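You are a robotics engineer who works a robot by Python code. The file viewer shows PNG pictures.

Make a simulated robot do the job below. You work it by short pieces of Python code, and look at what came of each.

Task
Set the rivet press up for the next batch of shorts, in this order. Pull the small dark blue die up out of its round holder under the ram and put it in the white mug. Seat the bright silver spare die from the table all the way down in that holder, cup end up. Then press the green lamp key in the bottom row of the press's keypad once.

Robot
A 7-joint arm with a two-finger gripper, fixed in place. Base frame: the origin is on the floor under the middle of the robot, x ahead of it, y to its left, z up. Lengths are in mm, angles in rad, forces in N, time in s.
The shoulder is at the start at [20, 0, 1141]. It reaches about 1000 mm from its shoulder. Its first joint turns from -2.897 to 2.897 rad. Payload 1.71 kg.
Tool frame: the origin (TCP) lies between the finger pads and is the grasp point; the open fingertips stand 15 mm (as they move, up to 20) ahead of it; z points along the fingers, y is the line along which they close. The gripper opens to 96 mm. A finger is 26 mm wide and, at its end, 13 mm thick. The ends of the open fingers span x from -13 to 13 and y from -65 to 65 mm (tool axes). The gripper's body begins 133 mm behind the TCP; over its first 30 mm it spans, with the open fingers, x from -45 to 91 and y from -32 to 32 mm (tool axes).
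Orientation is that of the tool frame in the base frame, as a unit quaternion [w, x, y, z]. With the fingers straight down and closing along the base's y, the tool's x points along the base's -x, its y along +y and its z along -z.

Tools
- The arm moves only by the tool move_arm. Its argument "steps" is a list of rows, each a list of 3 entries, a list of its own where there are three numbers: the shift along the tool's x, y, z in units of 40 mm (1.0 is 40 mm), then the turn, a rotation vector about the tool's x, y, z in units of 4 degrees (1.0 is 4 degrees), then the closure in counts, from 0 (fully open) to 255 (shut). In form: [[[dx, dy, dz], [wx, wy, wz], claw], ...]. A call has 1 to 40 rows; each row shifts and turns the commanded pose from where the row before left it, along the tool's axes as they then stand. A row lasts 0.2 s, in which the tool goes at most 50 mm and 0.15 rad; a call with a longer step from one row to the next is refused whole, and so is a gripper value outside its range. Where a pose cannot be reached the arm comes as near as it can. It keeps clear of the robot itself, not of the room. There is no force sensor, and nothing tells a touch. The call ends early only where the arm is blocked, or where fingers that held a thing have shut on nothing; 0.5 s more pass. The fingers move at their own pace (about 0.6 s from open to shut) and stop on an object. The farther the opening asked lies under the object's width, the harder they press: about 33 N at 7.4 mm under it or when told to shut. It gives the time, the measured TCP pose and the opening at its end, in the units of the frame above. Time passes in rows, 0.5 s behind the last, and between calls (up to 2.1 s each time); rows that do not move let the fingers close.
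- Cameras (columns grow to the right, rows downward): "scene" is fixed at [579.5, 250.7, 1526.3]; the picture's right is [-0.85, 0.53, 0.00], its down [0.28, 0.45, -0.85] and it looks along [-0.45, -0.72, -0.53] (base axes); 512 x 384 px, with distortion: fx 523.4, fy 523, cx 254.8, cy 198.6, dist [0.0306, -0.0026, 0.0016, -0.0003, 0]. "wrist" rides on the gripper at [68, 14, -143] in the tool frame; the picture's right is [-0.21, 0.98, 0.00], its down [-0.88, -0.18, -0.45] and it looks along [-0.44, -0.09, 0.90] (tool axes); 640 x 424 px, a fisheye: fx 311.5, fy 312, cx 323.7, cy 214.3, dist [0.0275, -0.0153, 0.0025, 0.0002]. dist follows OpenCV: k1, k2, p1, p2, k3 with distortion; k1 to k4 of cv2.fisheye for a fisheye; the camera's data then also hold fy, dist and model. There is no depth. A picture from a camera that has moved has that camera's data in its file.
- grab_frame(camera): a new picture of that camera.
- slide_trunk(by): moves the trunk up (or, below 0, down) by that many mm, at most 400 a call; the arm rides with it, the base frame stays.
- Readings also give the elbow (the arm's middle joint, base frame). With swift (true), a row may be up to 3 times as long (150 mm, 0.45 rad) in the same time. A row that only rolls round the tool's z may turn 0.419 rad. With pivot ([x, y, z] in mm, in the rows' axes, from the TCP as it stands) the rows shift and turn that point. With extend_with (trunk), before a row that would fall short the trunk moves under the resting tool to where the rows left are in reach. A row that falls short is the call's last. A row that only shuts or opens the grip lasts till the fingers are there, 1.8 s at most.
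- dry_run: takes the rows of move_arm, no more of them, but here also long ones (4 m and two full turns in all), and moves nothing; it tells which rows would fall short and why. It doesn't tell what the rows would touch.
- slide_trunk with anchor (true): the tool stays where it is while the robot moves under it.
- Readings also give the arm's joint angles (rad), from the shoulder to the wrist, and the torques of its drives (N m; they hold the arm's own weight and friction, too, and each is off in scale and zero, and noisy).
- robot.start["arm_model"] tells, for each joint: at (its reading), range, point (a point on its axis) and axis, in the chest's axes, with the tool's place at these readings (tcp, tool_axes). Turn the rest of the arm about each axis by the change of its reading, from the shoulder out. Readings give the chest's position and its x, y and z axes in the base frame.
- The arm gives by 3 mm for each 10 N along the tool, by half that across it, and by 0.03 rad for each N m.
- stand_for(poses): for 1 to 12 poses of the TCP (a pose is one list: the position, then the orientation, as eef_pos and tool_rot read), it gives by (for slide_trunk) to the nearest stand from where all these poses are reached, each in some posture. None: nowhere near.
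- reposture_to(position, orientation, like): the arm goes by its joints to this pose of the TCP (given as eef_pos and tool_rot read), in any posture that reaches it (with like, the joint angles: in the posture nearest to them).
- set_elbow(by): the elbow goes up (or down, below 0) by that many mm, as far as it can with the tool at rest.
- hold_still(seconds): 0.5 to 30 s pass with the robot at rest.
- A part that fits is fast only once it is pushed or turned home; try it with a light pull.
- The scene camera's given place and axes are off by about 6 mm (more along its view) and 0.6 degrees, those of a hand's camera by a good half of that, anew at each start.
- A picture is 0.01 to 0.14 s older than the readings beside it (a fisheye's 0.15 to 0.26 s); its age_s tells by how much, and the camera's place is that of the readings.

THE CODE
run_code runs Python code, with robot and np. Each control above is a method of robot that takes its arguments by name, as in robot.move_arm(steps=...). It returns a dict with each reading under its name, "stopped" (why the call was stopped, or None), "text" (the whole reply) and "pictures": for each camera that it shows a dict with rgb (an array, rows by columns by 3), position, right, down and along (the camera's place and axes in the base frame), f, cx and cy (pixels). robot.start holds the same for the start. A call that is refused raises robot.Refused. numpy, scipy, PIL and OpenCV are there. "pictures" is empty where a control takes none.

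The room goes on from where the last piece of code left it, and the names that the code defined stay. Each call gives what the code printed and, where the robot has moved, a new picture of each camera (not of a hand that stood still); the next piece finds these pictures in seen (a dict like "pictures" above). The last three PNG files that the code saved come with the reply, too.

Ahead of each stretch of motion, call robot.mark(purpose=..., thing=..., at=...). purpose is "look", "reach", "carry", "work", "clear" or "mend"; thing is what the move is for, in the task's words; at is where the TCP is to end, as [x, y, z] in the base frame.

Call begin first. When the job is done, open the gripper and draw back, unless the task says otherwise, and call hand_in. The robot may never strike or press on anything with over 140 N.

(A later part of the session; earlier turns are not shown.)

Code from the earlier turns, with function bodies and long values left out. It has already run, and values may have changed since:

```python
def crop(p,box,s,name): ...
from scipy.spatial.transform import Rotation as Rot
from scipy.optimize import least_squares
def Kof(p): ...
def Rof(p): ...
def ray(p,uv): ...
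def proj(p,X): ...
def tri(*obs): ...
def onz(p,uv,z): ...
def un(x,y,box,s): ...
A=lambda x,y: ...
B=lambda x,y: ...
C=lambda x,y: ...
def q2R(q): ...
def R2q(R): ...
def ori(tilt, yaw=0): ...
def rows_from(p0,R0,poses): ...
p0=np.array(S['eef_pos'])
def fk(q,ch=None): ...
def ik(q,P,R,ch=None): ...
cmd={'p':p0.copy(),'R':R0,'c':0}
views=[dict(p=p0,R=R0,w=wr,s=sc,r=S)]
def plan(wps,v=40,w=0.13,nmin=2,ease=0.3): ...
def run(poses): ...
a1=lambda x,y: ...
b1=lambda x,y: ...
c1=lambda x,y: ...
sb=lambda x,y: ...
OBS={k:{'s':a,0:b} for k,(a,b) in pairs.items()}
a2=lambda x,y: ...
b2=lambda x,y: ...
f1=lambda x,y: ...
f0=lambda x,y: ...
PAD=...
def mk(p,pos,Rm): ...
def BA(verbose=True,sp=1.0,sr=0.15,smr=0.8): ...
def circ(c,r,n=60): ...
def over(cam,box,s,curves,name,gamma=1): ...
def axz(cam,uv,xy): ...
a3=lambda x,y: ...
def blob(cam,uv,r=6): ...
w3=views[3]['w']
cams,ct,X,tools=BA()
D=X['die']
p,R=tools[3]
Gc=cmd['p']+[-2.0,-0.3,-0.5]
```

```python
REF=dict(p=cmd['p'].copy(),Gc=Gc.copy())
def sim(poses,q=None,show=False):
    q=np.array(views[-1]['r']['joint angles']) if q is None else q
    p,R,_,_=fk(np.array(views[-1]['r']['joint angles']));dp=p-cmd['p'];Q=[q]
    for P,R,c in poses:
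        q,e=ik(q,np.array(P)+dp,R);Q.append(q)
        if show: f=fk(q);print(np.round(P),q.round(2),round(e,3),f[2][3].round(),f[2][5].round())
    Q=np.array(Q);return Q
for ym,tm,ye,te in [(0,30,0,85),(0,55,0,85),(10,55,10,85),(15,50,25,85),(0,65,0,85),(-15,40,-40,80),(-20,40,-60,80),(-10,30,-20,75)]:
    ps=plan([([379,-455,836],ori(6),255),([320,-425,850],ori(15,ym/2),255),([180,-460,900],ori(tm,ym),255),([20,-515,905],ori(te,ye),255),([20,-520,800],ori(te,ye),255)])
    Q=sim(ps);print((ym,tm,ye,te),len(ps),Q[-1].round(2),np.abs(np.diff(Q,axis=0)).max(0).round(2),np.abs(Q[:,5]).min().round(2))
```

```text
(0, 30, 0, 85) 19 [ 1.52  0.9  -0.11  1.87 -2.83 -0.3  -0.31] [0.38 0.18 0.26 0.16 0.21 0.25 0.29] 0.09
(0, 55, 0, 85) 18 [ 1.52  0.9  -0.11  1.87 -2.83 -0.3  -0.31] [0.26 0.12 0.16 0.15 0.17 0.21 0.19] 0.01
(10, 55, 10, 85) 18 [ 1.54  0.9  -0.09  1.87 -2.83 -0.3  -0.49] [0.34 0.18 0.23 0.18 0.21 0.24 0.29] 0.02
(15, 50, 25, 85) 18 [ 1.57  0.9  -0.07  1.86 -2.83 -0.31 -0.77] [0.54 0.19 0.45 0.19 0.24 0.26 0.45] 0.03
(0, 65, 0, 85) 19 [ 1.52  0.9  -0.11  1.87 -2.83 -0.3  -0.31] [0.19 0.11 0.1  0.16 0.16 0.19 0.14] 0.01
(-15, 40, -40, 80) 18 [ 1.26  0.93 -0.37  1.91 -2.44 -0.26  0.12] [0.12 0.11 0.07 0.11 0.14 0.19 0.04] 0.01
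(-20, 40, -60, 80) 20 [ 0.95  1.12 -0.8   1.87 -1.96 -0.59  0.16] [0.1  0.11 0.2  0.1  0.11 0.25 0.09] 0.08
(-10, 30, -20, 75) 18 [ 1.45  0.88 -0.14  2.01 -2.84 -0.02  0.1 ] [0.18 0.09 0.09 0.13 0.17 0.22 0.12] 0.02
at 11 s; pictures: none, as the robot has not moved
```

```python
print('cones',tri((cams['s'],A(981,578)),(cams[1],(535,75))),tri((cams['s'],A(916,513)),(cams[1],(502,53))))
ps=plan([([379,-462,836],ori(6),255),([325,-432,850],ori(12,-6),255),([180,-460,900],ori(42,-20),255),([24,-515,905],ori(82,-45),255)])
Q=sim(ps,show=True)
d=robot.dry_run(steps=rows_from(cmd['p'],cmd['R'],ps+[([16,-522,795],ori(82,-45),255)]));print(d['text'])
if 'every row' in d['text']:
    robot.mark(purpose='carry',thing='small dark blue die',at=[16,-520,795])
    r=run(ps)
    crop(views[-1]['w'],(0,0,640,424),2,'a.png')
    crop(views[-1]['s'],(220,140,360,290),7,'b.png')
```

```text
cones (array([-124.833, -558.81 ,  881.357]), [0.7, 0.7]) (array([-139.889, -664.919,  885.519]), [0.7, 0.7])
[ 379. -496.  835.] [ 0.28  1.37 -0.37  1.88 -2.01  1.17  0.24] 0.0 [ 403. -126. 1185.] [ 365. -240.  867.]
[ 379. -469.  836.] [ 0.24  1.36 -0.34  1.93 -1.97  1.2   0.25] 0.0 [ 407. -110. 1188.] [ 365. -213.  868.]
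[ 357. -441.  842.] [ 0.22  1.31 -0.31  2.03 -1.93  1.2   0.28] 0.0 [ 407.  -99. 1207.] [ 354. -186.  883.]
[ 321. -432.  851.] [ 0.25  1.24 -0.29  2.13 -1.93  1.15  0.3 ] 0.0 [ 399. -107. 1237.] [ 335. -182.  912.]
[ 286. -435.  864.] [ 0.31  1.14 -0.3   2.23 -1.99  1.06  0.31] 0.0 [ 380. -127. 1277.] [ 313. -194.  951.]
[ 254. -441.  878.] [ 0.38  1.02 -0.31  2.31 -2.08  0.96  0.3 ] 0.0 [ 353. -147. 1320.] [ 290. -214.  992.]
[ 224. -448.  890.] [ 0.47  0.91 -0.33  2.36 -2.16  0.83  0.27] 0.0 [ 319. -166. 1358.] [ 268. -237. 1030.]
[ 196. -456.  898.] [ 0.56  0.82 -0.36  2.37 -2.21  0.69  0.21] 0.0 [ 284. -181. 1390.] [ 244. -264. 1063.]
[ 167. -463.  901.] [ 0.65  0.75 -0.39  2.36 -2.25  0.54  0.16] 0.0 [ 253. -193. 1410.] [ 220. -293. 1087.]
[ 140. -471.  902.] [ 0.72  0.71 -0.43  2.33 -2.25  0.37  0.09] 0.0 [ 227. -204. 1423.] [ 193. -325. 1107.]
[ 114. -479.  903.] [ 0.78  0.69 -0.5   2.28 -2.24  0.18  0.03] 0.0 [ 210. -212. 1429.] [ 165. -357. 1125.]
[  89. -487.  904.] [ 0.8   0.71 -0.6   2.21 -2.21 -0.03 -0.01] 0.0 [ 205. -221. 1426.] [ 135. -390. 1139.]
[  67. -496.  905.] [ 0.82  0.75 -0.71  2.13 -2.22 -0.24 -0.01] 0.0 [ 203. -235. 1416.] [ 104. -422. 1150.]
[  45. -505.  905.] [ 0.88  0.79 -0.77  2.04 -2.25 -0.44  0.03] 0.0 [ 194. -254. 1404.] [  72. -455. 1159.]
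[  32. -511.  905.] [ 0.94  0.82 -0.79  1.97 -2.28 -0.56  0.07] 0.0 [ 184. -269. 1395.] [  48. -477. 1163.]
[  24. -515.  905.] [ 0.97  0.84 -0.8   1.92 -2.29 -0.63  0.09] 0.0 [ 177. -278. 1390.] [  35. -489. 1165.]
every row is in reach
16 rows; time_s: 14.8
eef_pos: [22.8, -513.9, 903.2]
tool_rot: [-0.066, -0.383, 0.921, -0.028]
finger_gap: 13.1
joint angles: [0.967, 0.862, -0.817, 1.929, -2.215, -0.642, 0.023]
joint torques: [1.14, -19.47, -7.03, -2.73, -0.27, 0.23, -0.49]
elbow: [178.8, -281.0, 1383.3]
joints allow a turn about the tool's z of: [3.142, -3.491]
trunk travel left (down, up): [-220.0, 166.0]
chest position: [18.6, -0.5, 1140.7]
chest axes: [[0.9999, 0.0002, -0.0165], [-0.0002, 1.0, 0.0002], [0.0165, -0.0002, 0.9999]]
stopped None err [-1.2  1.1 -1.8] [-0.199  0.115  0.164]
view 6 cam in tool [  68.137   15.395 -143.547]
at 15 s; pictures: scene, wrist, a.png, b.png
```

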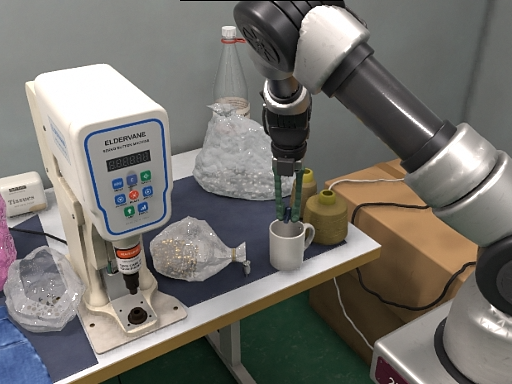

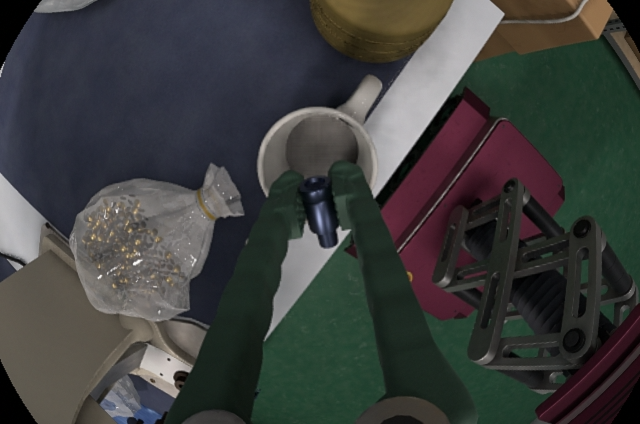

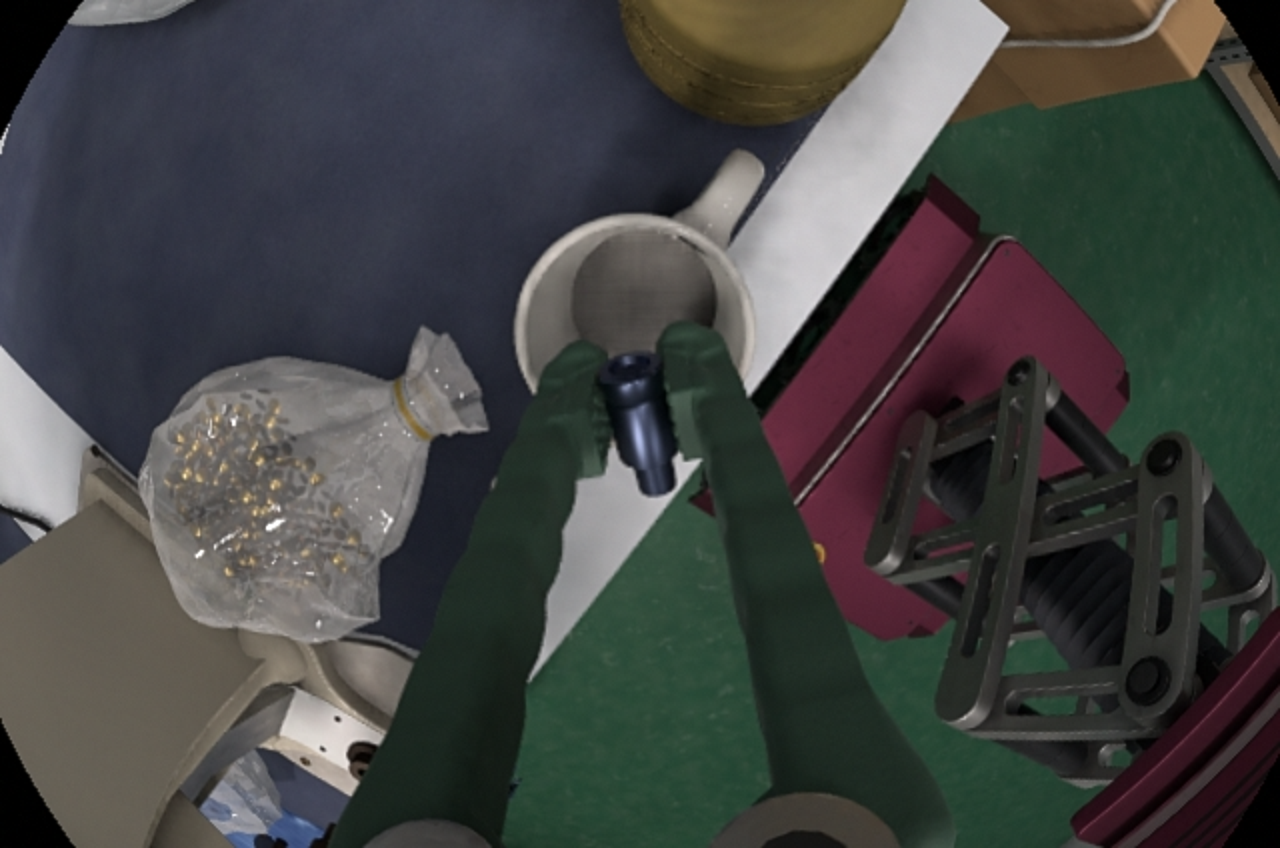

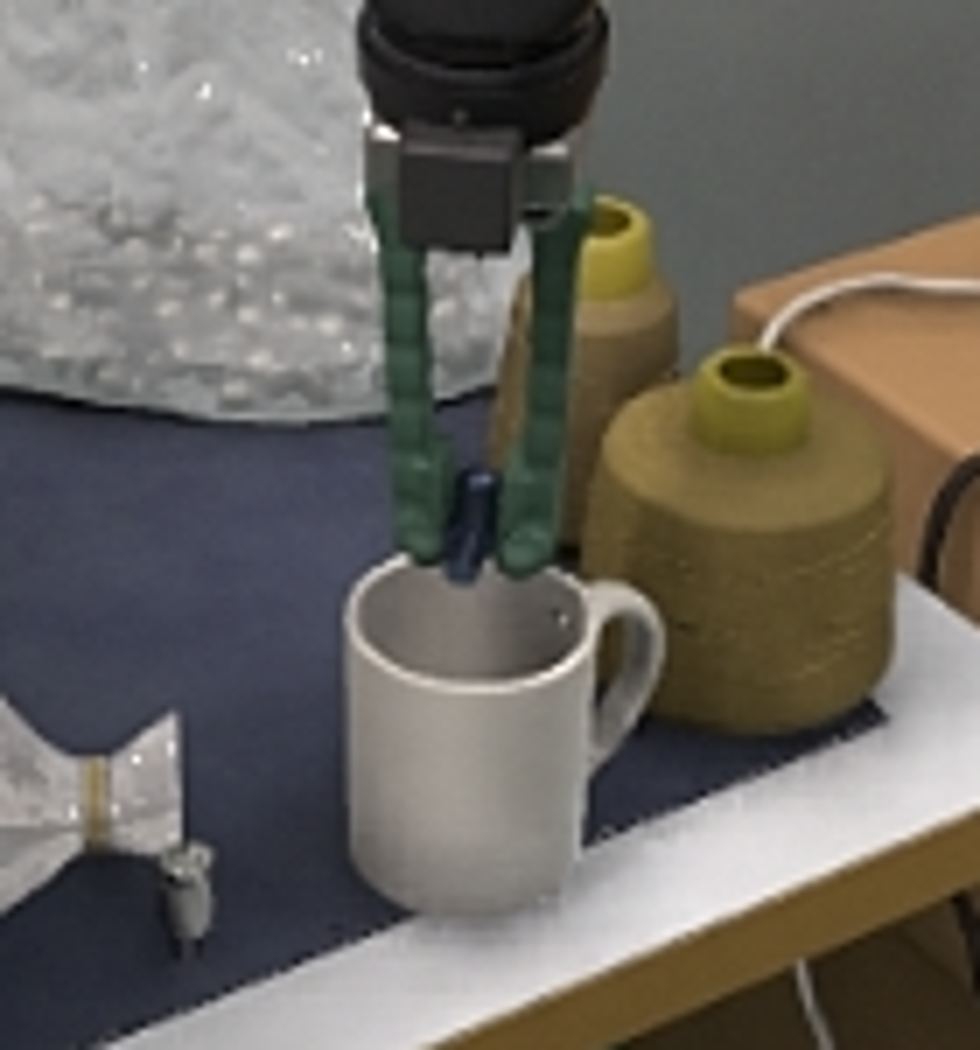

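```python
h=lambda x,y:un(x,y,(0,0),2)
OBS['corner'][6]=h(1009,27);OBS['bagtip'][6]=h(421,326)
OBS['mat3']={'s':un(888,716,(220,140),7),1:c1(916,381)}
cams,ct,X,tools=BA(False);print({k:X[k] for k in('mug','spare','die','corner','bagtip','mat3')},tools[6][0],tools[6][0]-cmd['p'])
print([proj(cams[6],X[k])-OBS[k][6] for k in('corner','bagtip')])
def fitc(cam,uvs,z):
    P=np.array([onz(cam,u,z)[:2] for u in uvs]);o=least_squares(lambda c:np.linalg.norm(P-c[:2],axis=1)-c[2],[*P.mean(0),30]);return o.x,np.abs(o.fun).max()
rim=[h(*u) for u in [(515,330),(527,277),(570,231),(635,213),(700,232),(742,277),(756,330),(750,372),(528,385)]]
for z in(855,858,861):print(z,fitc(cams[6],rim,z))
fl=[h(*u) for u in [(572,298),(590,250),(640,230),(695,250),(718,298),(580,332)]]
for z in(766,770):print(z,fitc(cams[6],fl,z))
M=fitc(cams[6],rim,858)[0]
over(cams[6],(240,80,400,260),6,[circ([*M[:2],858],M[2]),circ([*M[:2],858],M[2]-4.5),circ([*M[:2],768],M[2]-4.5)],'a.png')
s6=dict(cams['s'],rgb=views[6]['s']['rgb']);p,R=tools[6]
over(s6,(250,140,330,280),8,[circ([*M[:2],858],M[2]),circ([*M[:2],762],M[2])]+[[p+R.apply([0,s*27,20]),p+R.apply([0,s*27,-100])] for s in(-1,1)],'b.png')
```

```text
{'mug': array([  16.914, -519.498,  854.325]), 'spare': array([ 115.147, -532.2  ,  791.363]), 'die': array([ 379.098, -512.095,  821.339]), 'corner': array([-211.591, -447.765,  758.555]), 'bagtip': array([  78.619, -596.915,  795.877]), 'mat3': array([-152.207, -502.034,  758.618])} [  22.721 -512.662  904.286] [-1.279  2.338 -0.714]
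[array([[ 0.113, -0.129]]), array([[-0.002,  0.224]])]
855 (array([  19.82 , -518.153,   40.203]), np.float64(0.2185798478123715))
858 (array([  19.277, -518.339,   39.606]), np.float64(0.21533534874458127))
861 (array([  18.734, -518.526,   39.009]), np.float64(0.2120908497546452))
766 (array([  19.668, -517.822,   34.14 ]), np.float64(0.8776037927297224))
770 (array([  19.167, -517.999,   33.67 ]), np.float64(0.8655449893212293))
at 15 s; pictures: a.png, b.png
```

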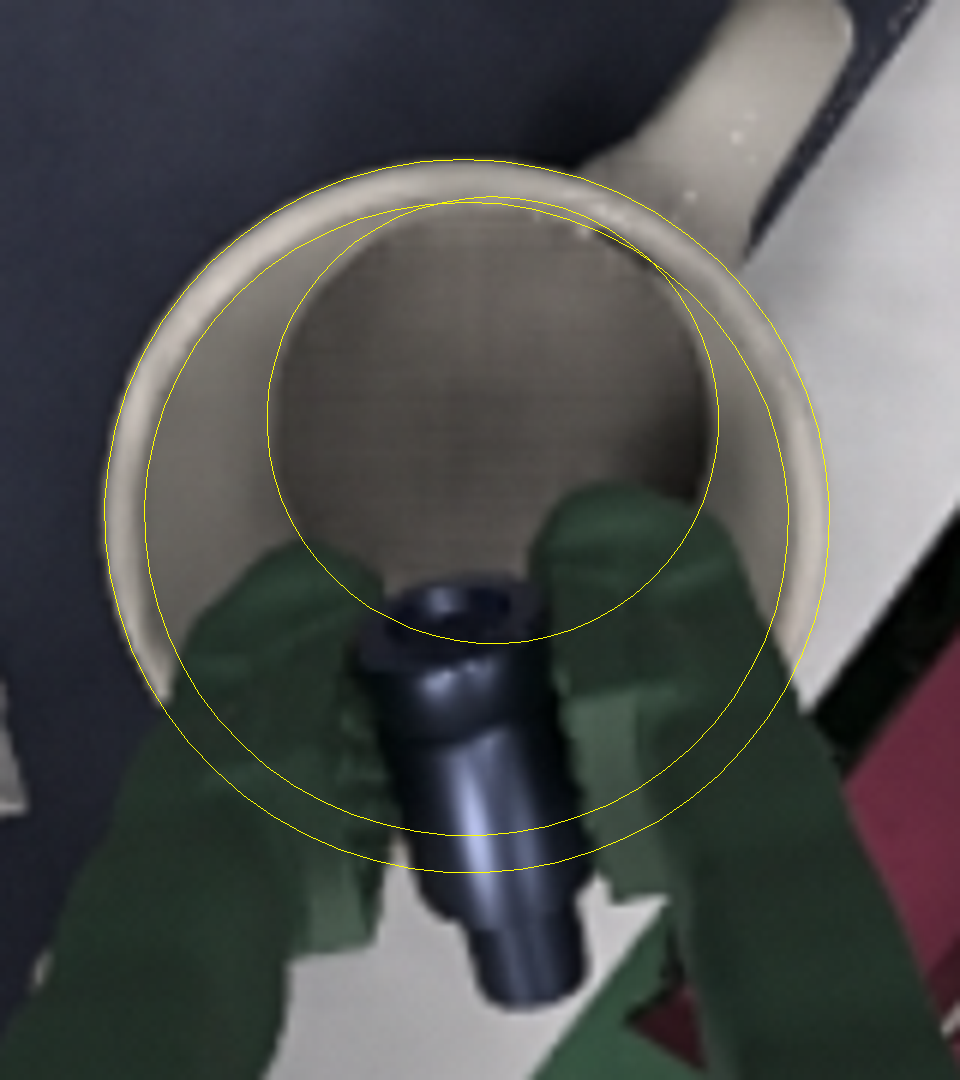

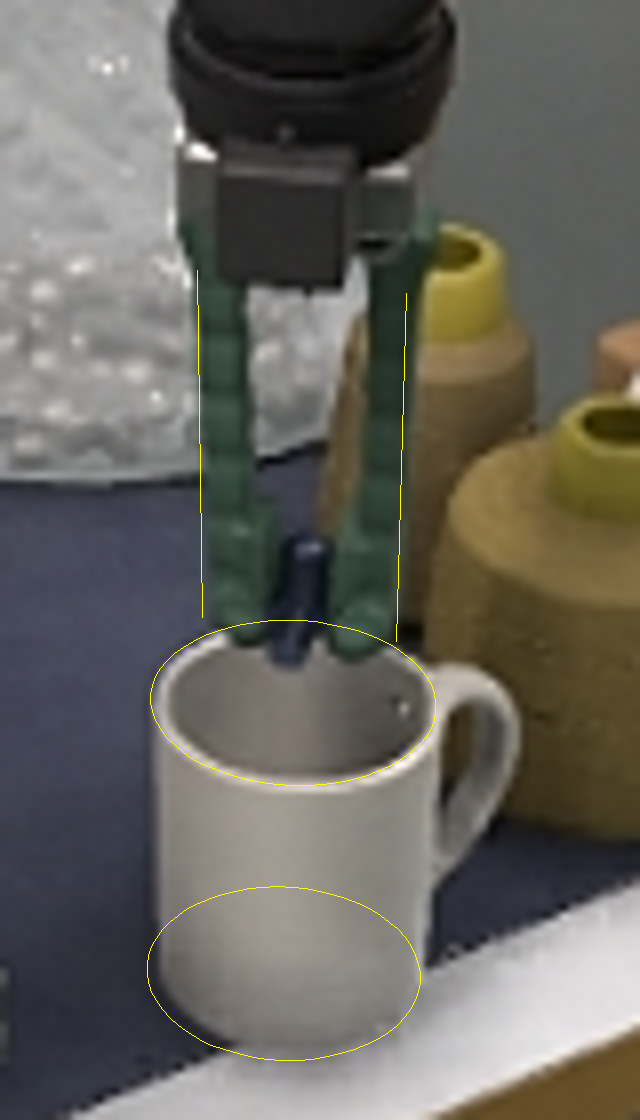

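```python
del OBS['bagtip'][6]
crop(views[6]['w'],(120,325,200,405),12,'a.png')
cams,ct,X,tools=BA(False);print({k:X[k] for k in('mug','spare','die','corner','bagtip','mat3')},tools[6][0],tools[6][0]-cmd['p'])
print({k:proj(cams[6],X[k]) for k in('corner','bagtip','bholeR','bholeL','sholeR')})
for z in(855,858):print(z,fitc(cams[6],rim,z))
```

```text
{'mug': array([  17.938, -518.892,  857.294]), 'spare': array([ 118.542, -528.04 ,  798.57 ]), 'die': array([ 378.314, -510.114,  825.98 ]), 'corner': array([-214.005, -450.389,  758.569]), 'bagtip': array([  88.478, -585.199,  806.856]), 'mat3': array([-149.819, -501.499,  762.034])} [  22.208 -513.343  903.487] [-1.792  1.657 -1.513]
{'corner': array([[504.268,  13.261]]), 'bagtip': array([[212.185, 186.326]]), 'bholeR': array([[168.602, 360.447]]), 'bholeL': array([[161.209, 375.23 ]]), 'sholeR': array([[197.242, 377.038]])}
855 (array([  16.49 , -520.591,   40.132]), np.float64(0.2136068793335255))
858 (array([  15.942, -520.777,   39.535]), np.float64(0.21042948635979286))
at 15 s; pictures: a.png
```

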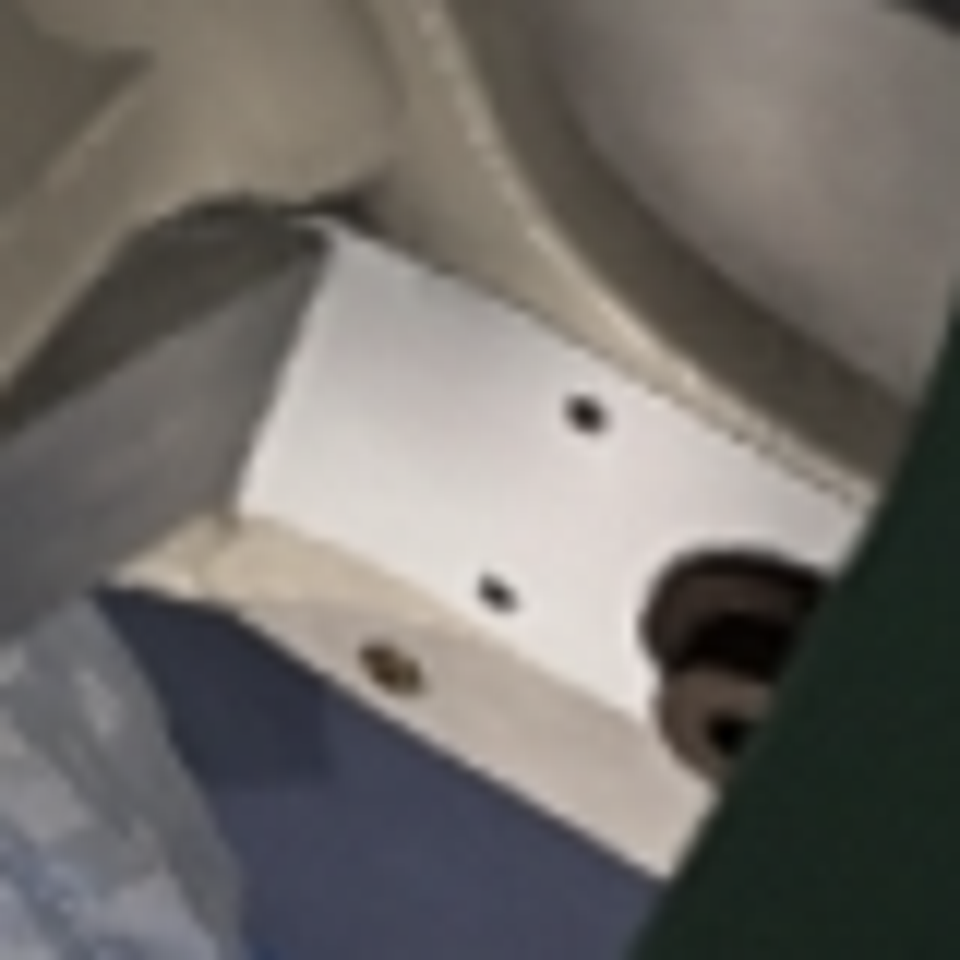

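```python
a6=lambda x,y:un(x,y,(120,325),12)
OBS['bholeR'][6]=a6(586,414);OBS['bholeL'][6]=a6(496,594);OBS['holeL'][6]=a6(392,668)
OBS['mug'][6]=tuple(proj(cams[6],[*fitc(cams[6],rim,857)[0][:2],857])[0])
cams,ct,X,tools=BA();print(tools[6][0],tools[6][0]-cmd['p']);print(fitc(cams[6],rim,X['mug'][2]),fitc(cams[6],fl,767))
```

```text
cost 16.364366328902555 scene [-2.651 -0.721  4.748  0.321 -0.488 -0.002] mount [-2.954  2.035 -2.232  0.074 -0.753 -0.262] [1.401 0.525 1.242 0.127 0.163 0.124]
[[-0.044 -0.165  0.032 -0.05   0.011  0.036]
 [ 0.234 -0.104 -0.304 -0.013 -0.001  0.082]
 [-0.198  0.772 -0.448  0.003  0.011 -0.098]
 [ 0.034 -0.767  0.332 -0.001  0.013 -0.006]
 [ 0.046  0.286  0.257  0.008 -0.024  0.019]]
pads [  8.556  42.559 -20.879  28.969 -19.13   22.295 -17.987  18.457 -18.006]
holeR [ 299.5 -510.6  768.1] [0.8 1.6 1.7] {'s': 0.2, 0: 0.2, 1: 0.2, 2: 0.1, 3: 0.2}
holeL [ 458.2 -555.7  768.1] [0.9 1.4 1.5] {'s': 0.1, 0: 0.2, 1: 0.2, 6: 0.0}
sholeR [ 356.8 -500.7  785. ] [0.7 1.5 1.6] {'s': 0.1, 0: 0.1, 1: 0.1, 2: 0.1}
sholeL [ 401.1 -500.9  784.7] [0.7 1.4 1.5] {'s': 0.1, 0: 0.3, 1: 0.1, 2: 0.3, 3: 0.2}
die [ 378.5 -510.5  825.1] [0.7 1.5 1.4] {'s': 0.2, 1: 0.1, 2: 0.1, 3: 0.1}
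green [ 388.8 -417.9 1090.5] [0.9 1.2 1.6] {'s': 0.1, 0: 0.2, 1: 0.0}
red [ 378.3 -418.1 1116.2] [0.9 1.5 2.1] {'s': 0.1, 0: 0.1}
greenTop [ 356.6 -417.4 1142.3] [0.9 1.7 2.1] {'s': 0.1, 0: 0.0}
blueBR [ 367.6 -417.1 1090.4] [0.8 1.2 1.6] {'s': 0.2, 0: 0.1, 1: 0.1}
blueML [ 399.4 -417.3 1115.4] [0.9 1.2 1.6] {'s': 0.2, 0: 0.2, 1: 0.2}
blueMR [ 356.4 -417.5 1114.6] [0.9 1.6 2.1] {'s': 0.2, 0: 0.2}
mat1 [ 273.9 -507.2  759.4] [1.  1.7 1.8] {'s': 0.3, 0: 0.3, 2: 0.0, 3: 0.2}
mat2 [ 476.6 -462.4  762.2] [0.9 1.8 2.5] {'s': 0.2, 0: 0.4, 1: 0.4}
bholeR [ 356.8 -546.4  784.6] [0.8 1.3 1.3] {'s': 0.2, 1: 0.2, 2: 0.1, 6: 0.1}
bholeL [ 401.1 -546.4  784.6] [0.7 1.4 1.3] {'s': 0.0, 1: 0.1, 2: 0.1, 3: 0.1, 6: 0.1}
corner [-213.4 -450.1  758.5] [2.  1.5 1.9] {'s': 0.2, 1: 0.2, 6: 0.0}
mug [  16.9 -520.2  855.8] [1.2 1.1 1.4] {'s': 0.2, 1: 0.2, 6: 0.0}
spare [ 118.5 -528.4  797.7] [1.7 2.  1.9] {'s': 0.3, 1: 0.3, 2: 0.2}
bagtip [  88.4 -585.7  806. ] [1.9 2.3 2. ] {'s': 0.2, 1: 0.1, 2: 0.1}
btn [ 761.6 -670.4  768.2] [3.2 3.5 2.6] {1: 0.2, 2: 0.2}
mat3 [-150.1 -501.9  761.3] [3.8 2.9 3.3] {'s': 0.2, 1: 0.1}
[  22.255 -513.179  903.71 ] [-1.745  1.821 -1.29 ]
(array([  16.938, -520.197,   39.995]), np.float64(0.21007370906934142)) (array([  17.029, -519.863,   33.993]), np.float64(0.869766276543686))
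at 15 s; pictures: none, as the robot has not moved
```

```python
off=tools[6][0]-cmd['p'];Rm=ori(88,-45);T=np.array([15.3,-521.8,795.])
robot.mark(purpose='carry',thing='small dark blue die',at=T.tolist())
ps=plan([(T+[0.5,0.5,78]-off,Rm,255),(T-off,Rm,255)],v=22)
r=run(ps)
if r['stopped'] is None:
    robot.mark(purpose='clear',thing='small dark blue die',at=T.tolist())
    r=run([(cmd['p'],Rm,194)])
crop(views[-1]['w'],(170,60,480,340),4,'a.png',)
crop(views[-1]['s'],(220,140,360,290),7,'b.png')
```

```text
7 rows; time_s: 16.6
eef_pos: [16.8, -522.2, 793.8]
tool_rot: [-0.015, -0.384, 0.923, -0.006]
finger_gap: 13.1
joint angles: [1.147, 1.073, -0.646, 1.798, -2.073, -0.641, -0.093]
joint torques: [1.23, -22.72, -7.04, -1.74, -0.28, -0.05, -0.52]
elbow: [148.1, -343.8, 1305.6]
joints allow a turn about the tool's z of: [3.142, -3.491]
trunk travel left (down, up): [-220.0, 166.0]
chest position: [18.6, -0.4, 1140.7]
chest axes: [[0.9999, 0.0002, -0.0165], [-0.0002, 1.0, 0.0001], [0.0165, -0.0001, 0.9999]]
stopped None err [-0.245  1.421 -2.49 ] [ 0.123 -0.087  0.178]
view 7 cam in tool [  69.13    16.528 -144.134]
1 rows; time_s: 17.2
eef_pos: [17.1, -521.8, 793.9]
tool_rot: [-0.015, -0.384, 0.923, -0.006]
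finger_gap: 22.7
joint angles: [1.145, 1.073, -0.646, 1.799, -2.073, -0.639, -0.093]
joint torques: [0.92, -22.02, -6.95, -1.7, -0.4, -0.03, -0.47]
elbow: [152.2, -348.2, 1307.1]
joints allow a turn about the tool's z of: [3.142, -3.491]
trunk travel left (down, up): [-220.0, 166.0]
chest position: [18.6, -0.4, 1140.7]
chest axes: [[0.9999, 0.0002, -0.0165], [-0.0002, 1.0, 0.0], [0.0165, 0.0, 0.9999]]
stopped None err [ 0.055  1.821 -2.39 ] [ 0.123 -0.087  0.178]
view 8 cam in tool [  69.063   16.457 -144.237]
at 18 s; pictures: scene, wrist, a.png, b.png
```

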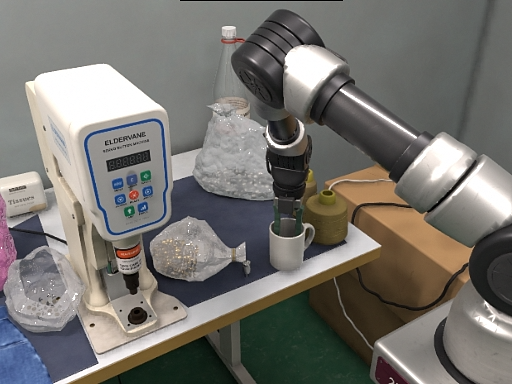

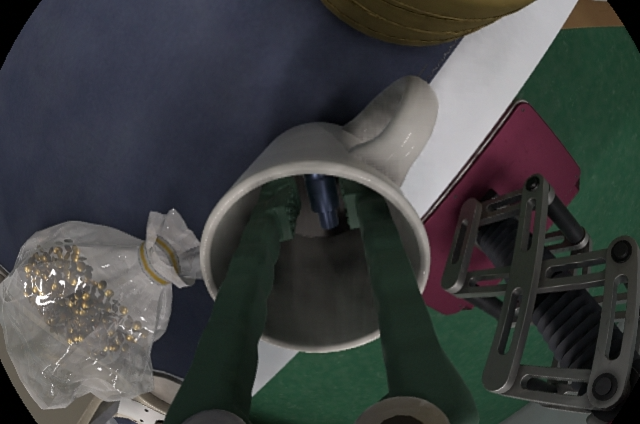

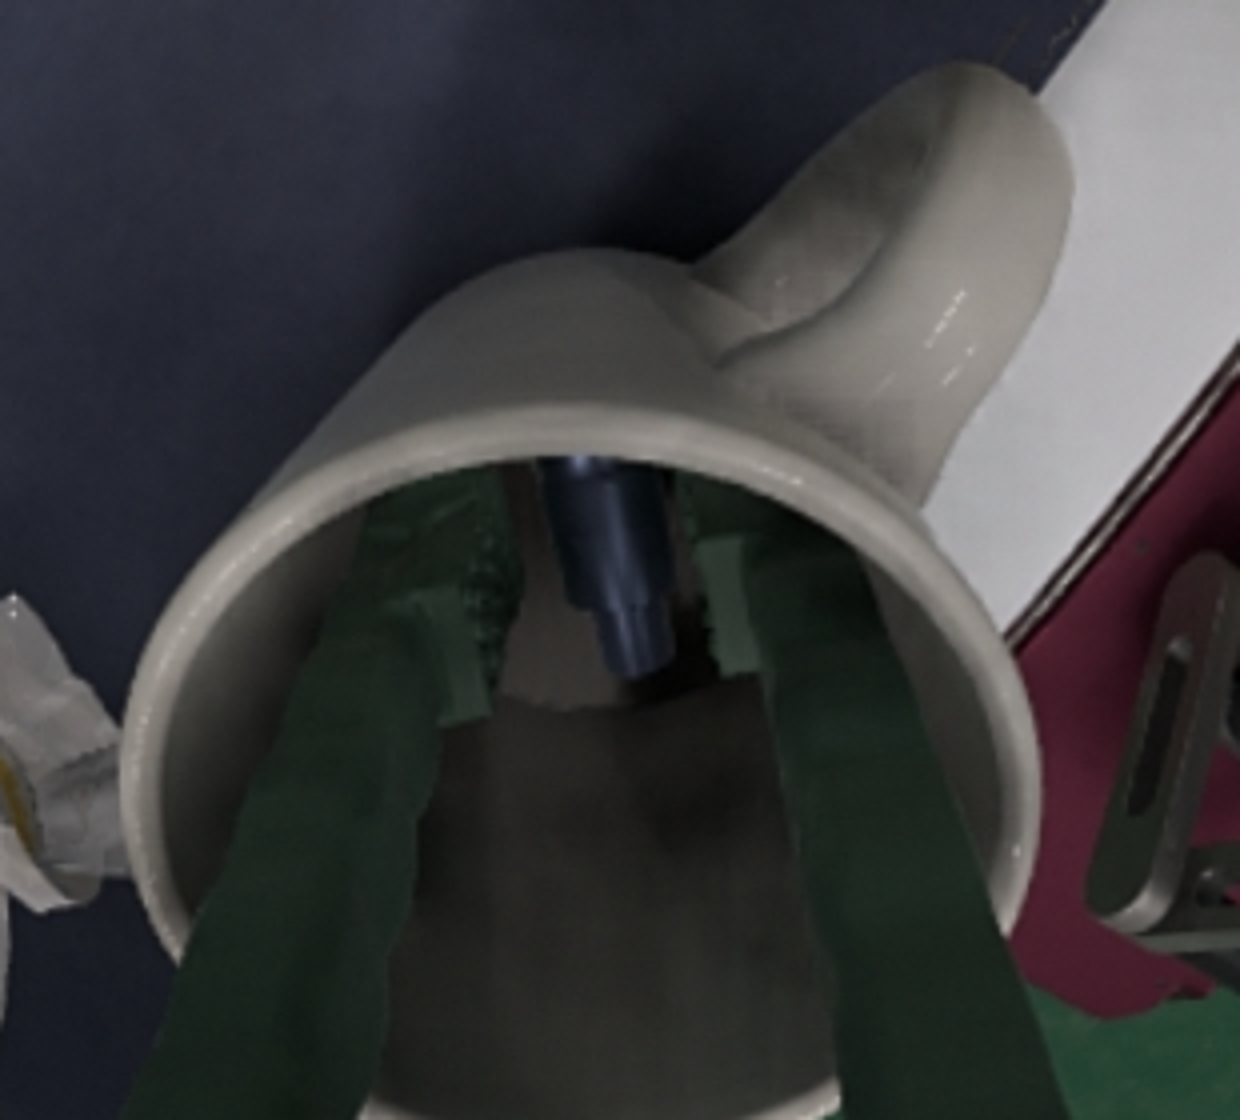

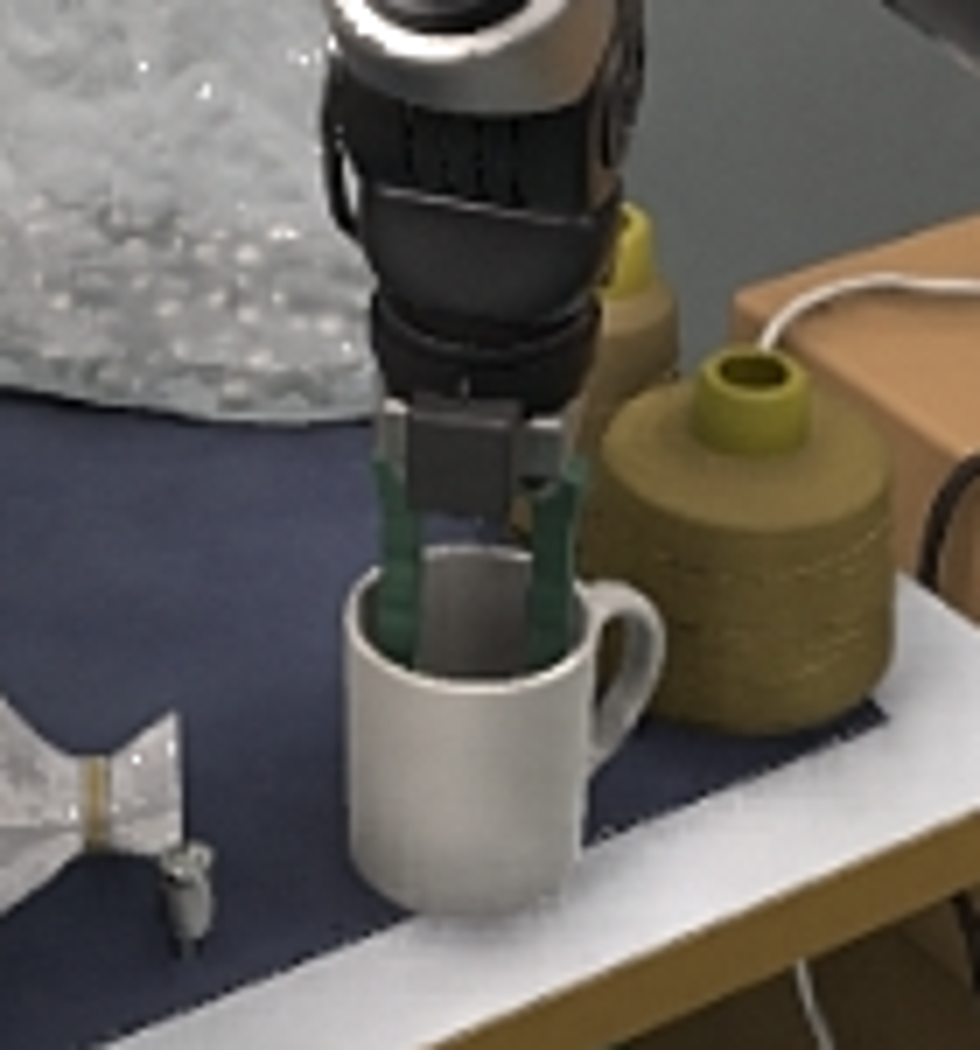

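```python
robot.mark(purpose='clear',thing='small dark blue die',at=[17,-520,888])
r=run(plan([(np.array([17,-520,888])-off,Rm,194)],v=30))
crop(views[-1]['w'],(170,60,480,340),3,'b.png')
SP=X['spare'];Rs=ori(6,-20);Gs=np.array([SP[0],SP[1],SP[2]-11]);back=Rot.from_euler('z',-20,degrees=True).apply([0,1,0])
ps=plan([([65,-495,895],ori(66,-35),180),([128,-470,835],ori(25,-23),155),(Gs+55*back+[0,0,8]-off,Rs,150)])
Q=sim(ps);print(np.abs(np.diff(Q,axis=0)).max(0),Q[-1])
d=robot.dry_run(steps=rows_from(cmd['p'],cmd['R'],ps+[(Gs-off,Rs,150)]));print(d['text'])
if 'every row' in d['text']:
    robot.mark(purpose='reach',thing='bright silver spare die',at=Gs.tolist())
    r=run(ps)
    crop(views[-1]['w'],(230,100,420,280),6,'a.png')
```

```text
4 rows; time_s: 19.0
eef_pos: [17.4, -520.0, 886.2]
tool_rot: [-0.015, -0.383, 0.924, -0.008]
finger_gap: 22.7
joint angles: [1.065, 0.916, -0.777, 1.836, -2.222, -0.766, 0.01]
joint torques: [0.74, -19.94, -7.37, -2.87, -0.4, -0.05, -0.46]
elbow: [160.2, -307.1, 1368.2]
joints allow a turn about the tool's z of: [3.142, -3.491]
trunk travel left (down, up): [-220.0, 166.0]
chest position: [18.7, -0.5, 1140.9]
chest axes: [[0.9999, 0.0002, -0.0166], [-0.0002, 1.0, 0.0001], [0.0166, -0.0001, 0.9999]]
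stopped None err [-1.345  1.821 -3.09 ] [-0.09  -0.177  0.032]
view 9 cam in tool [  68.322   15.747 -143.824]
[0.134 0.122 0.281 0.101 0.118 0.329 0.142] [ 0.786  1.473 -0.091  2.09  -2.058  1.577  0.417]
every row is in reach
14 rows; time_s: 22.7
eef_pos: [138.1, -477.7, 793.1]
tool_rot: [-0.547, -0.425, 0.609, -0.385]
finger_gap: 38.2
joint angles: [0.675, 1.477, -0.188, 2.096, -2.012, 1.454, 0.489]
joint torques: [1.17, -20.07, -4.89, 3.12, 0.29, 1.02, -0.51]
elbow: [332.2, -258.9, 1140.1]
joints allow a turn about the tool's z of: [2.793, -3.665]
trunk travel left (down, up): [-220.0, 166.0]
chest position: [18.7, -0.4, 1140.4]
chest axes: [[0.9999, -0.0004, -0.0166], [0.0004, 1.0, 0.0], [0.0166, 0.0, 0.9999]]
stopped None err [-0.937  0.87  -2.911] [-0.097 -0.208  0.025]
view 10 cam in tool [  67.432   15.588 -142.037]
at 23 s; pictures: scene, wrist, b.png, a.png
```

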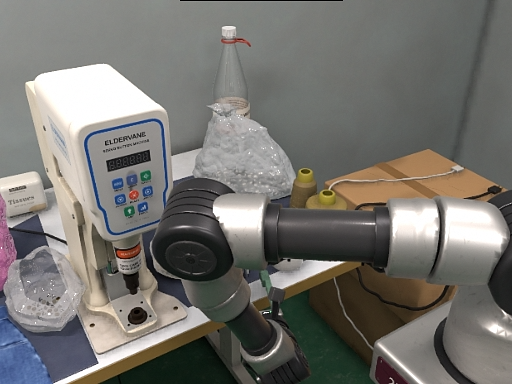

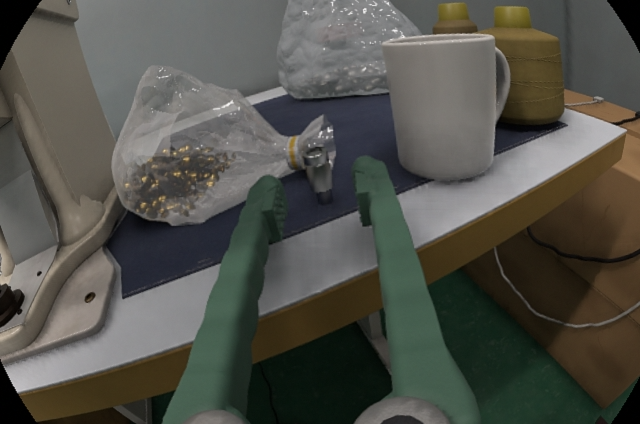

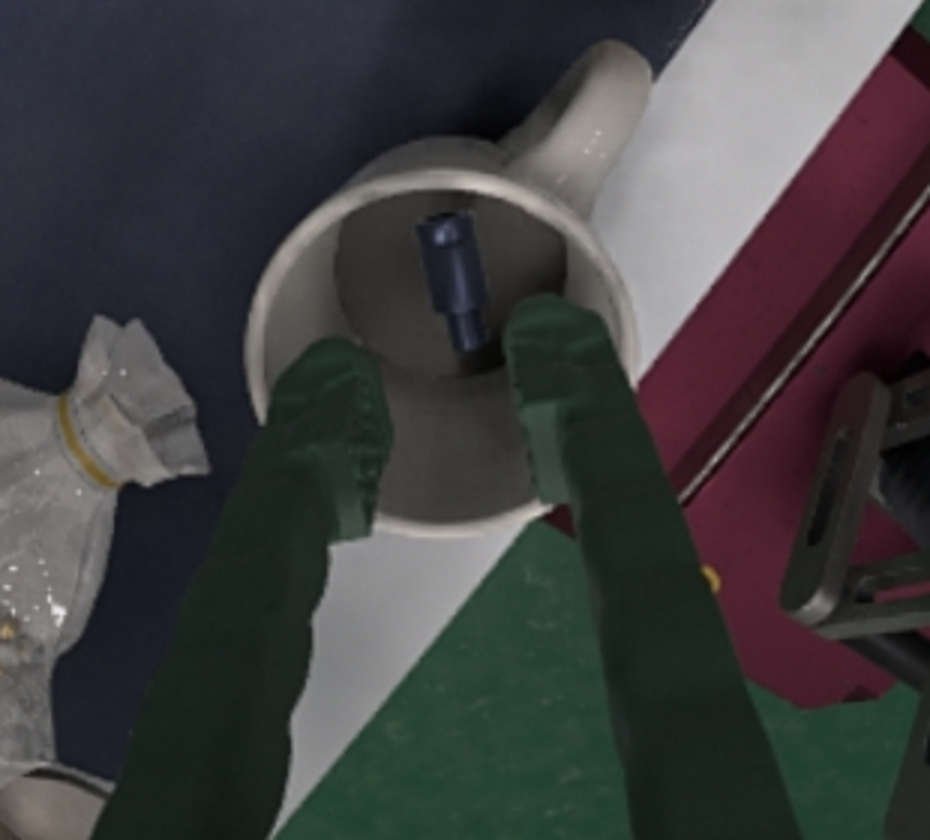

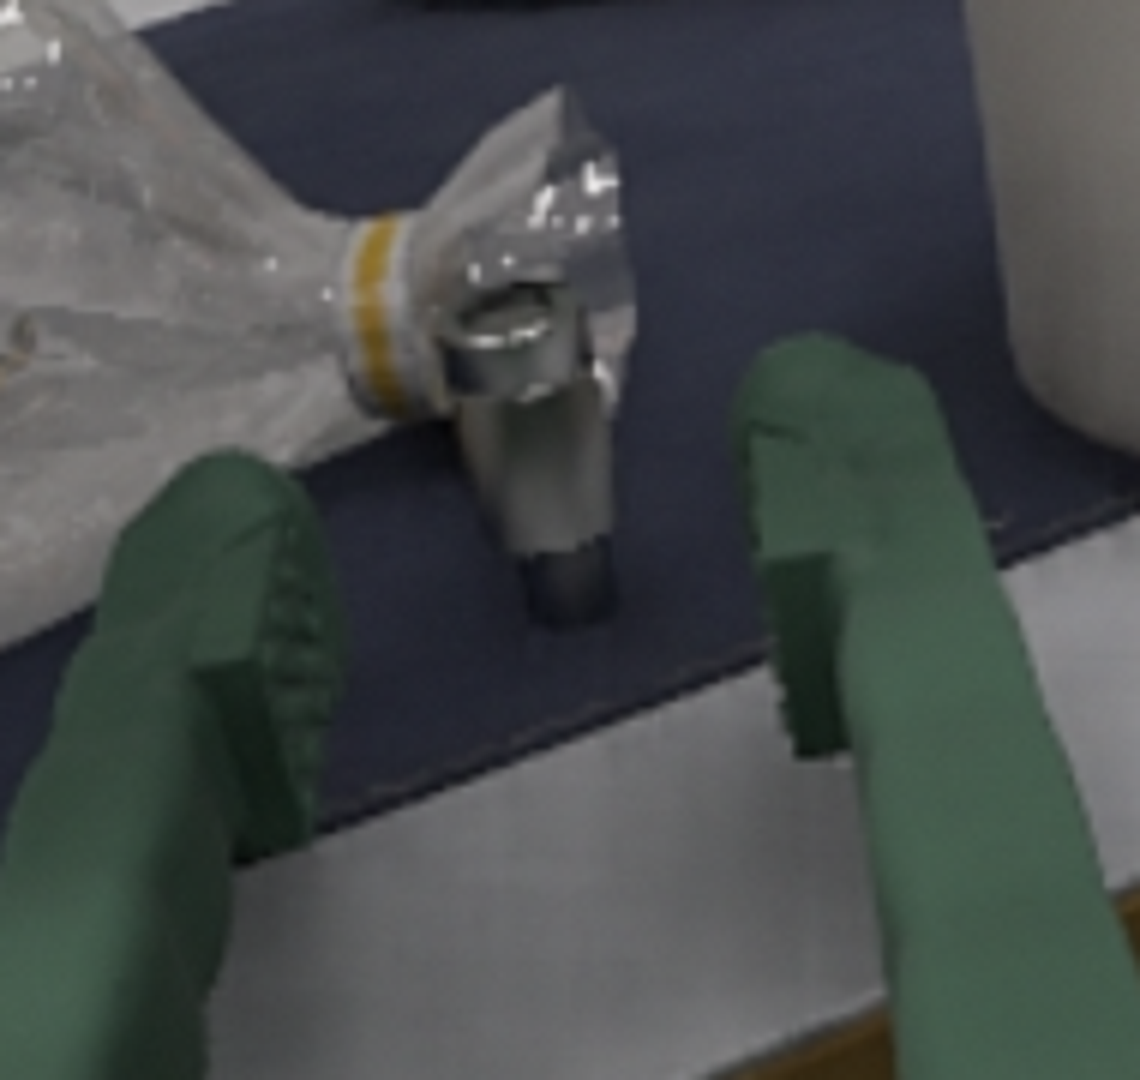

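```python
w10=views[10]['w']
OBS['spare'][10]=a3(505,311);OBS['bagtip'][10]=a3(562,85);OBS['holeR'][10]=blob(w10,(89.5,297),8);OBS['bholeR'][10]=blob(w10,(39,273),4)
for i in(4,5):
    w=views[i]['w']
    OBS['holeR'][i]=blob(w,{4:(460,243),5:(458,264)}[i],9);OBS['sholeL'][i]=blob(w,{4:(290,263),5:(298,285)}[i],5)
OBS['die'][4]=a3(515,504)
cams,ct,X,tools=BA()
for i in tools: print(i,tools[i][0],tools[i][0]-views[i].get('cp',p0))
print('blue in tool',tools[4][1].inv().apply(X['die']-tools[4][0]))
SP=X['spare']
over(cams[10],(290,135,350,215),14,[circ([*SP[:2],SP[2]-z],r) for z,r in [(0,8.3),(25.5,8.7),(37.5,5.3)]],'a.png',.7)
over(cams[10],(540,80,640,170),10,[[X['corner']],[X['mat3']]],'b.png',.7)
```

```text
cost 21.340987615497262 scene [-3.155 -1.48   3.907  0.309 -0.473  0.024] mount [-3.03   2.064 -2.078  0.11  -0.72  -0.329] [1.283 0.455 1.058 0.115 0.151 0.111]
[[-0.134 -0.121 -0.011 -0.039  0.003  0.034]
 [ 0.122 -0.231 -0.387 -0.008 -0.026  0.069]
 [-0.344  0.611 -0.27   0.03  -0.025 -0.088]
 [-0.074 -0.769  0.568  0.005 -0.039 -0.001]
 [ 0.105 -0.554  0.158 -0.018  0.116  0.011]
 [ 0.749  0.267 -0.156  0.002 -0.005  0.01 ]
 [ 0.289  0.144  0.465  0.007 -0.042  0.018]
 [-0.609  0.687 -0.457 -0.033  0.058 -0.012]]
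pads [  8.554  42.555 -20.711  28.966 -18.96   22.293 -17.817  18.455 -17.836]
holeR [ 299.5 -510.7  768.4] [0.6 1.1 1.2] {'s': 0.2, 0: 0.2, 1: 0.1, 2: 0.1, 3: 0.2, 10: 0.1, 4: 0.1, 5: 0.0}
holeL [ 458.1 -555.5  768.5] [0.8 1.3 1.5] {'s': 0.1, 0: 0.1, 1: 0.2, 6: 0.1}
sholeR [ 356.7 -500.8  785.3] [0.6 1.4 1.5] {'s': 0.1, 0: 0.1, 1: 0.1, 2: 0.1}
sholeL [ 401.  -500.8  785.2] [0.6 1.3 1.4] {'s': 0.1, 0: 0.3, 1: 0.1, 2: 0.3, 3: 0.3, 4: 0.5, 5: 0.1}
die [ 378.3 -510.8  825.3] [0.6 1.5 1.3] {'s': 0.3, 1: 0.2, 2: 0.2, 3: 0.3, 4: 0.5}
green [ 388.7 -417.9 1090.5] [0.8 1.2 1.5] {'s': 0.1, 0: 0.2, 1: 0.0}
red [ 378.3 -418.1 1116.1] [0.9 1.5 2. ] {'s': 0.1, 0: 0.1}
greenTop [ 356.6 -417.5 1142.1] [0.9 1.6 2. ] {'s': 0.1, 0: 0.0}
blueBR [ 367.5 -417.2 1090.4] [0.8 1.2 1.5] {'s': 0.2, 0: 0.1, 1: 0.1}
blueML [ 399.4 -417.4 1115.3] [0.8 1.1 1.4] {'s': 0.2, 0: 0.2, 1: 0.2}
blueMR [ 356.4 -417.6 1114.5] [0.9 1.5 2. ] {'s': 0.2, 0: 0.1}
mat1 [ 273.9 -507.3  759.8] [0.8 1.6 1.6] {'s': 0.3, 0: 0.3, 2: 0.0, 3: 0.1}
mat2 [ 476.3 -462.3  762.7] [0.8 1.8 2.5] {'s': 0.2, 0: 0.4, 1: 0.4}
bholeR [ 356.8 -546.3  785. ] [0.6 1.1 1.2] {'s': 0.2, 1: 0.2, 2: 0.1, 6: 0.1, 10: 0.0}
bholeL [ 401.  -546.4  785. ] [0.6 1.2 1.2] {'s': 0.0, 1: 0.1, 2: 0.1, 3: 0.1, 6: 0.1}
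corner [-212.9 -450.7  758.9] [1.9 1.4 1.7] {'s': 0.2, 1: 0.2, 6: 0.0}
mug [  17.1 -520.4  856. ] [1.  1.  1.2] {'s': 0.2, 1: 0.1, 6: 0.0}
spare [ 119.3 -528.1  798.7] [1.  1.6 1.4] {'s': 0.3, 1: 0.4, 2: 0.4, 10: 0.2}
bagtip [  88.4 -586.3  805.8] [1.2 1.9 1.4] {'s': 0.3, 1: 0.0, 2: 0.3, 10: 0.3}
btn [ 761.2 -670.   768.5] [3.  3.4 2.4] {1: 0.2, 2: 0.2}
mat3 [-149.5 -502.2  761.7] [3.7 2.8 3.2] {'s': 0.1, 1: 0.1}
0 [ 465.722 -254.635 1286.434] [-1.478  0.465  0.434]
1 [ 403.57  -328.199 1029.865] [-1.43   1.801 -0.135]
2 [ 372.965 -423.588  833.127] [-3.035  1.412 -1.873]
3 [ 380.21  -509.235  815.36 ] [-0.971  1.81  -1.105]
4 [ 378.684 -509.339  815.775] [-0.497  2.005 -0.19 ]
5 [ 378.281 -509.682  833.401] [-0.899  1.663 -1.565]
6 [  22.493 -513.307  903.918] [-1.507  1.693 -1.082]
10 [ 136.59  -477.147  792.28 ] [-2.446  1.423 -3.731]
blue in tool [9.613 0.414 0.377]
at 23 s; pictures: a.png, b.png
```

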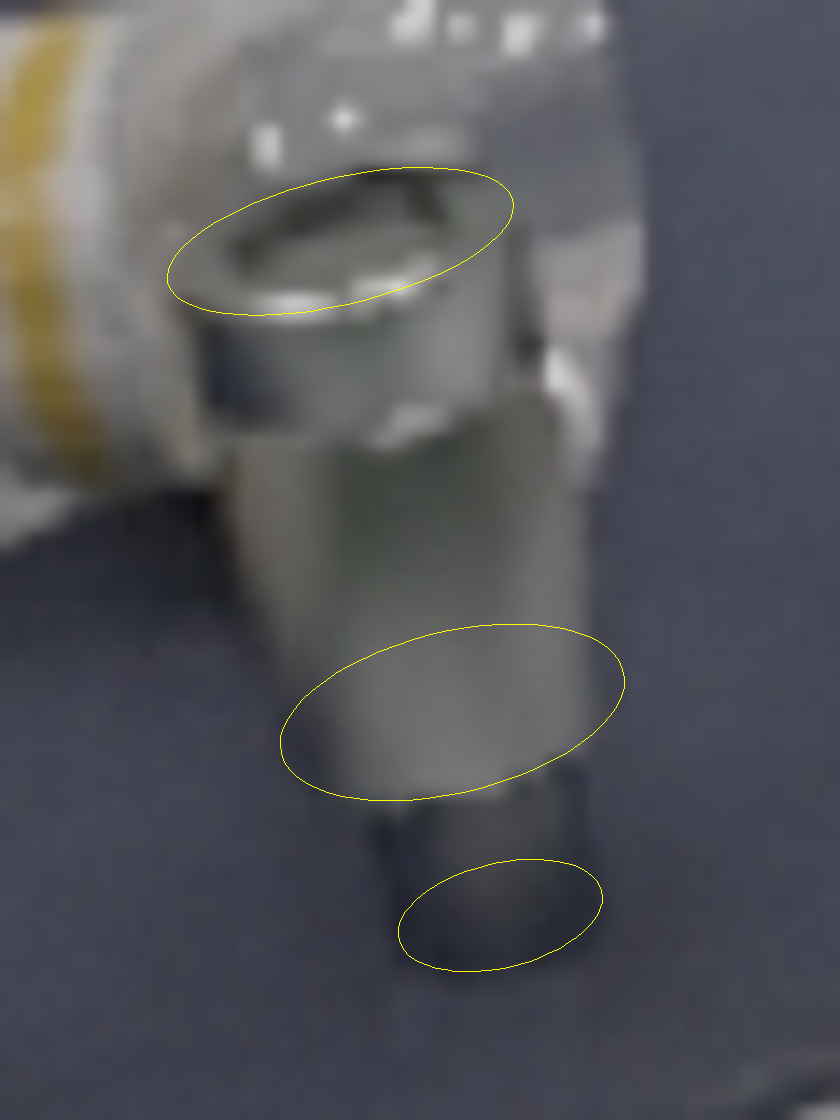

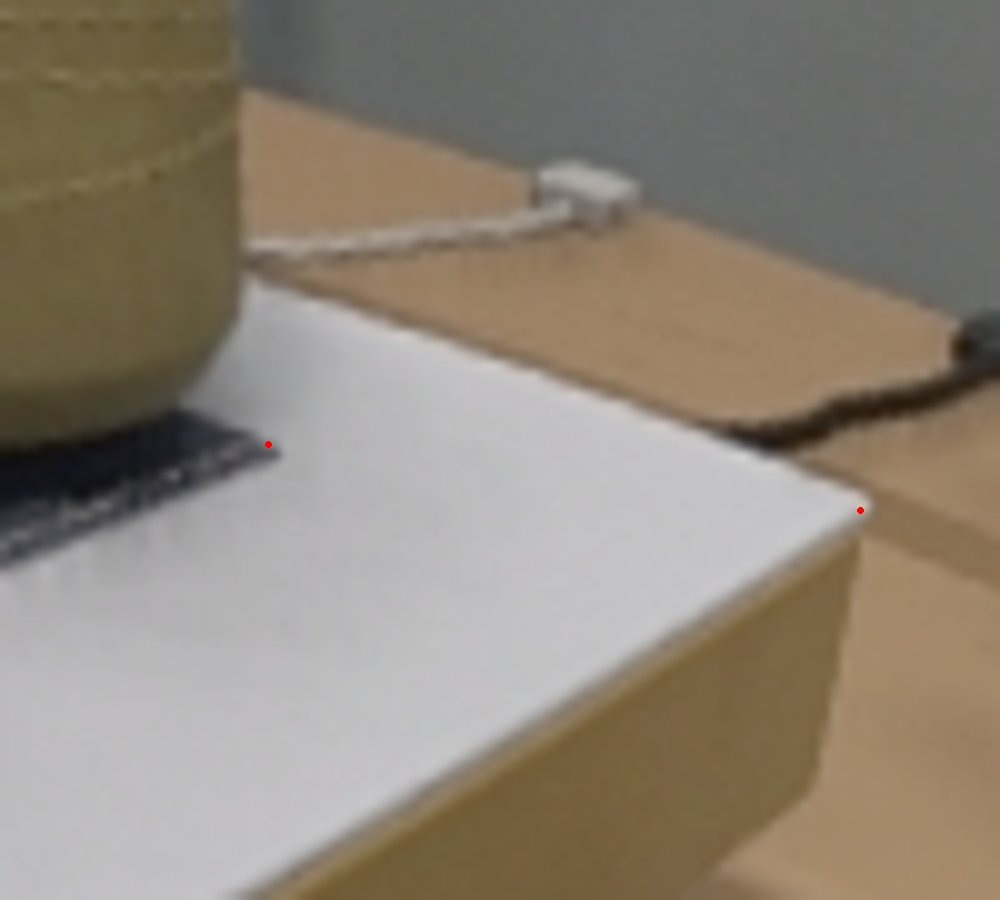

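```python
off=np.array([-2.0,1.4,-3.0]);Gs=SP-Rs.apply([9.6,0.2,0.4])
robot.mark(purpose='reach',thing='bright silver spare die',at=Gs.tolist())
r=run(plan([(Gs-off,Rs,168)],v=20))
crop(views[-1]['w'],(230,100,420,280),6,'a.png')
```

```text
4 rows; time_s: 24.2
eef_pos: [121.8, -525.7, 790.2]
tool_rot: [-0.548, -0.425, 0.61, -0.384]
finger_gap: 31.9
joint angles: [0.749, 1.477, -0.253, 2.012, -2.1, 1.396, 0.442]
joint torques: [0.65, -20.32, -5.2, 2.77, 0.33, 1.11, -0.5]
elbow: [308.0, -281.8, 1143.6]
joints allow a turn about the tool's z of: [3.142, -4.014]
trunk travel left (down, up): [-220.0, 166.0]
chest position: [18.7, -0.4, 1140.4]
chest axes: [[0.9999, -0.0003, -0.0166], [0.0003, 1.0, 0.0001], [0.0166, -0.0001, 0.9999]]
stopped None err [-0.162  2.518 -1.991] [-0.032 -0.152 -0.13 ]
view 11 cam in tool [  68.232   15.061 -143.79 ]
at 24 s; pictures: scene, wrist, a.png
```

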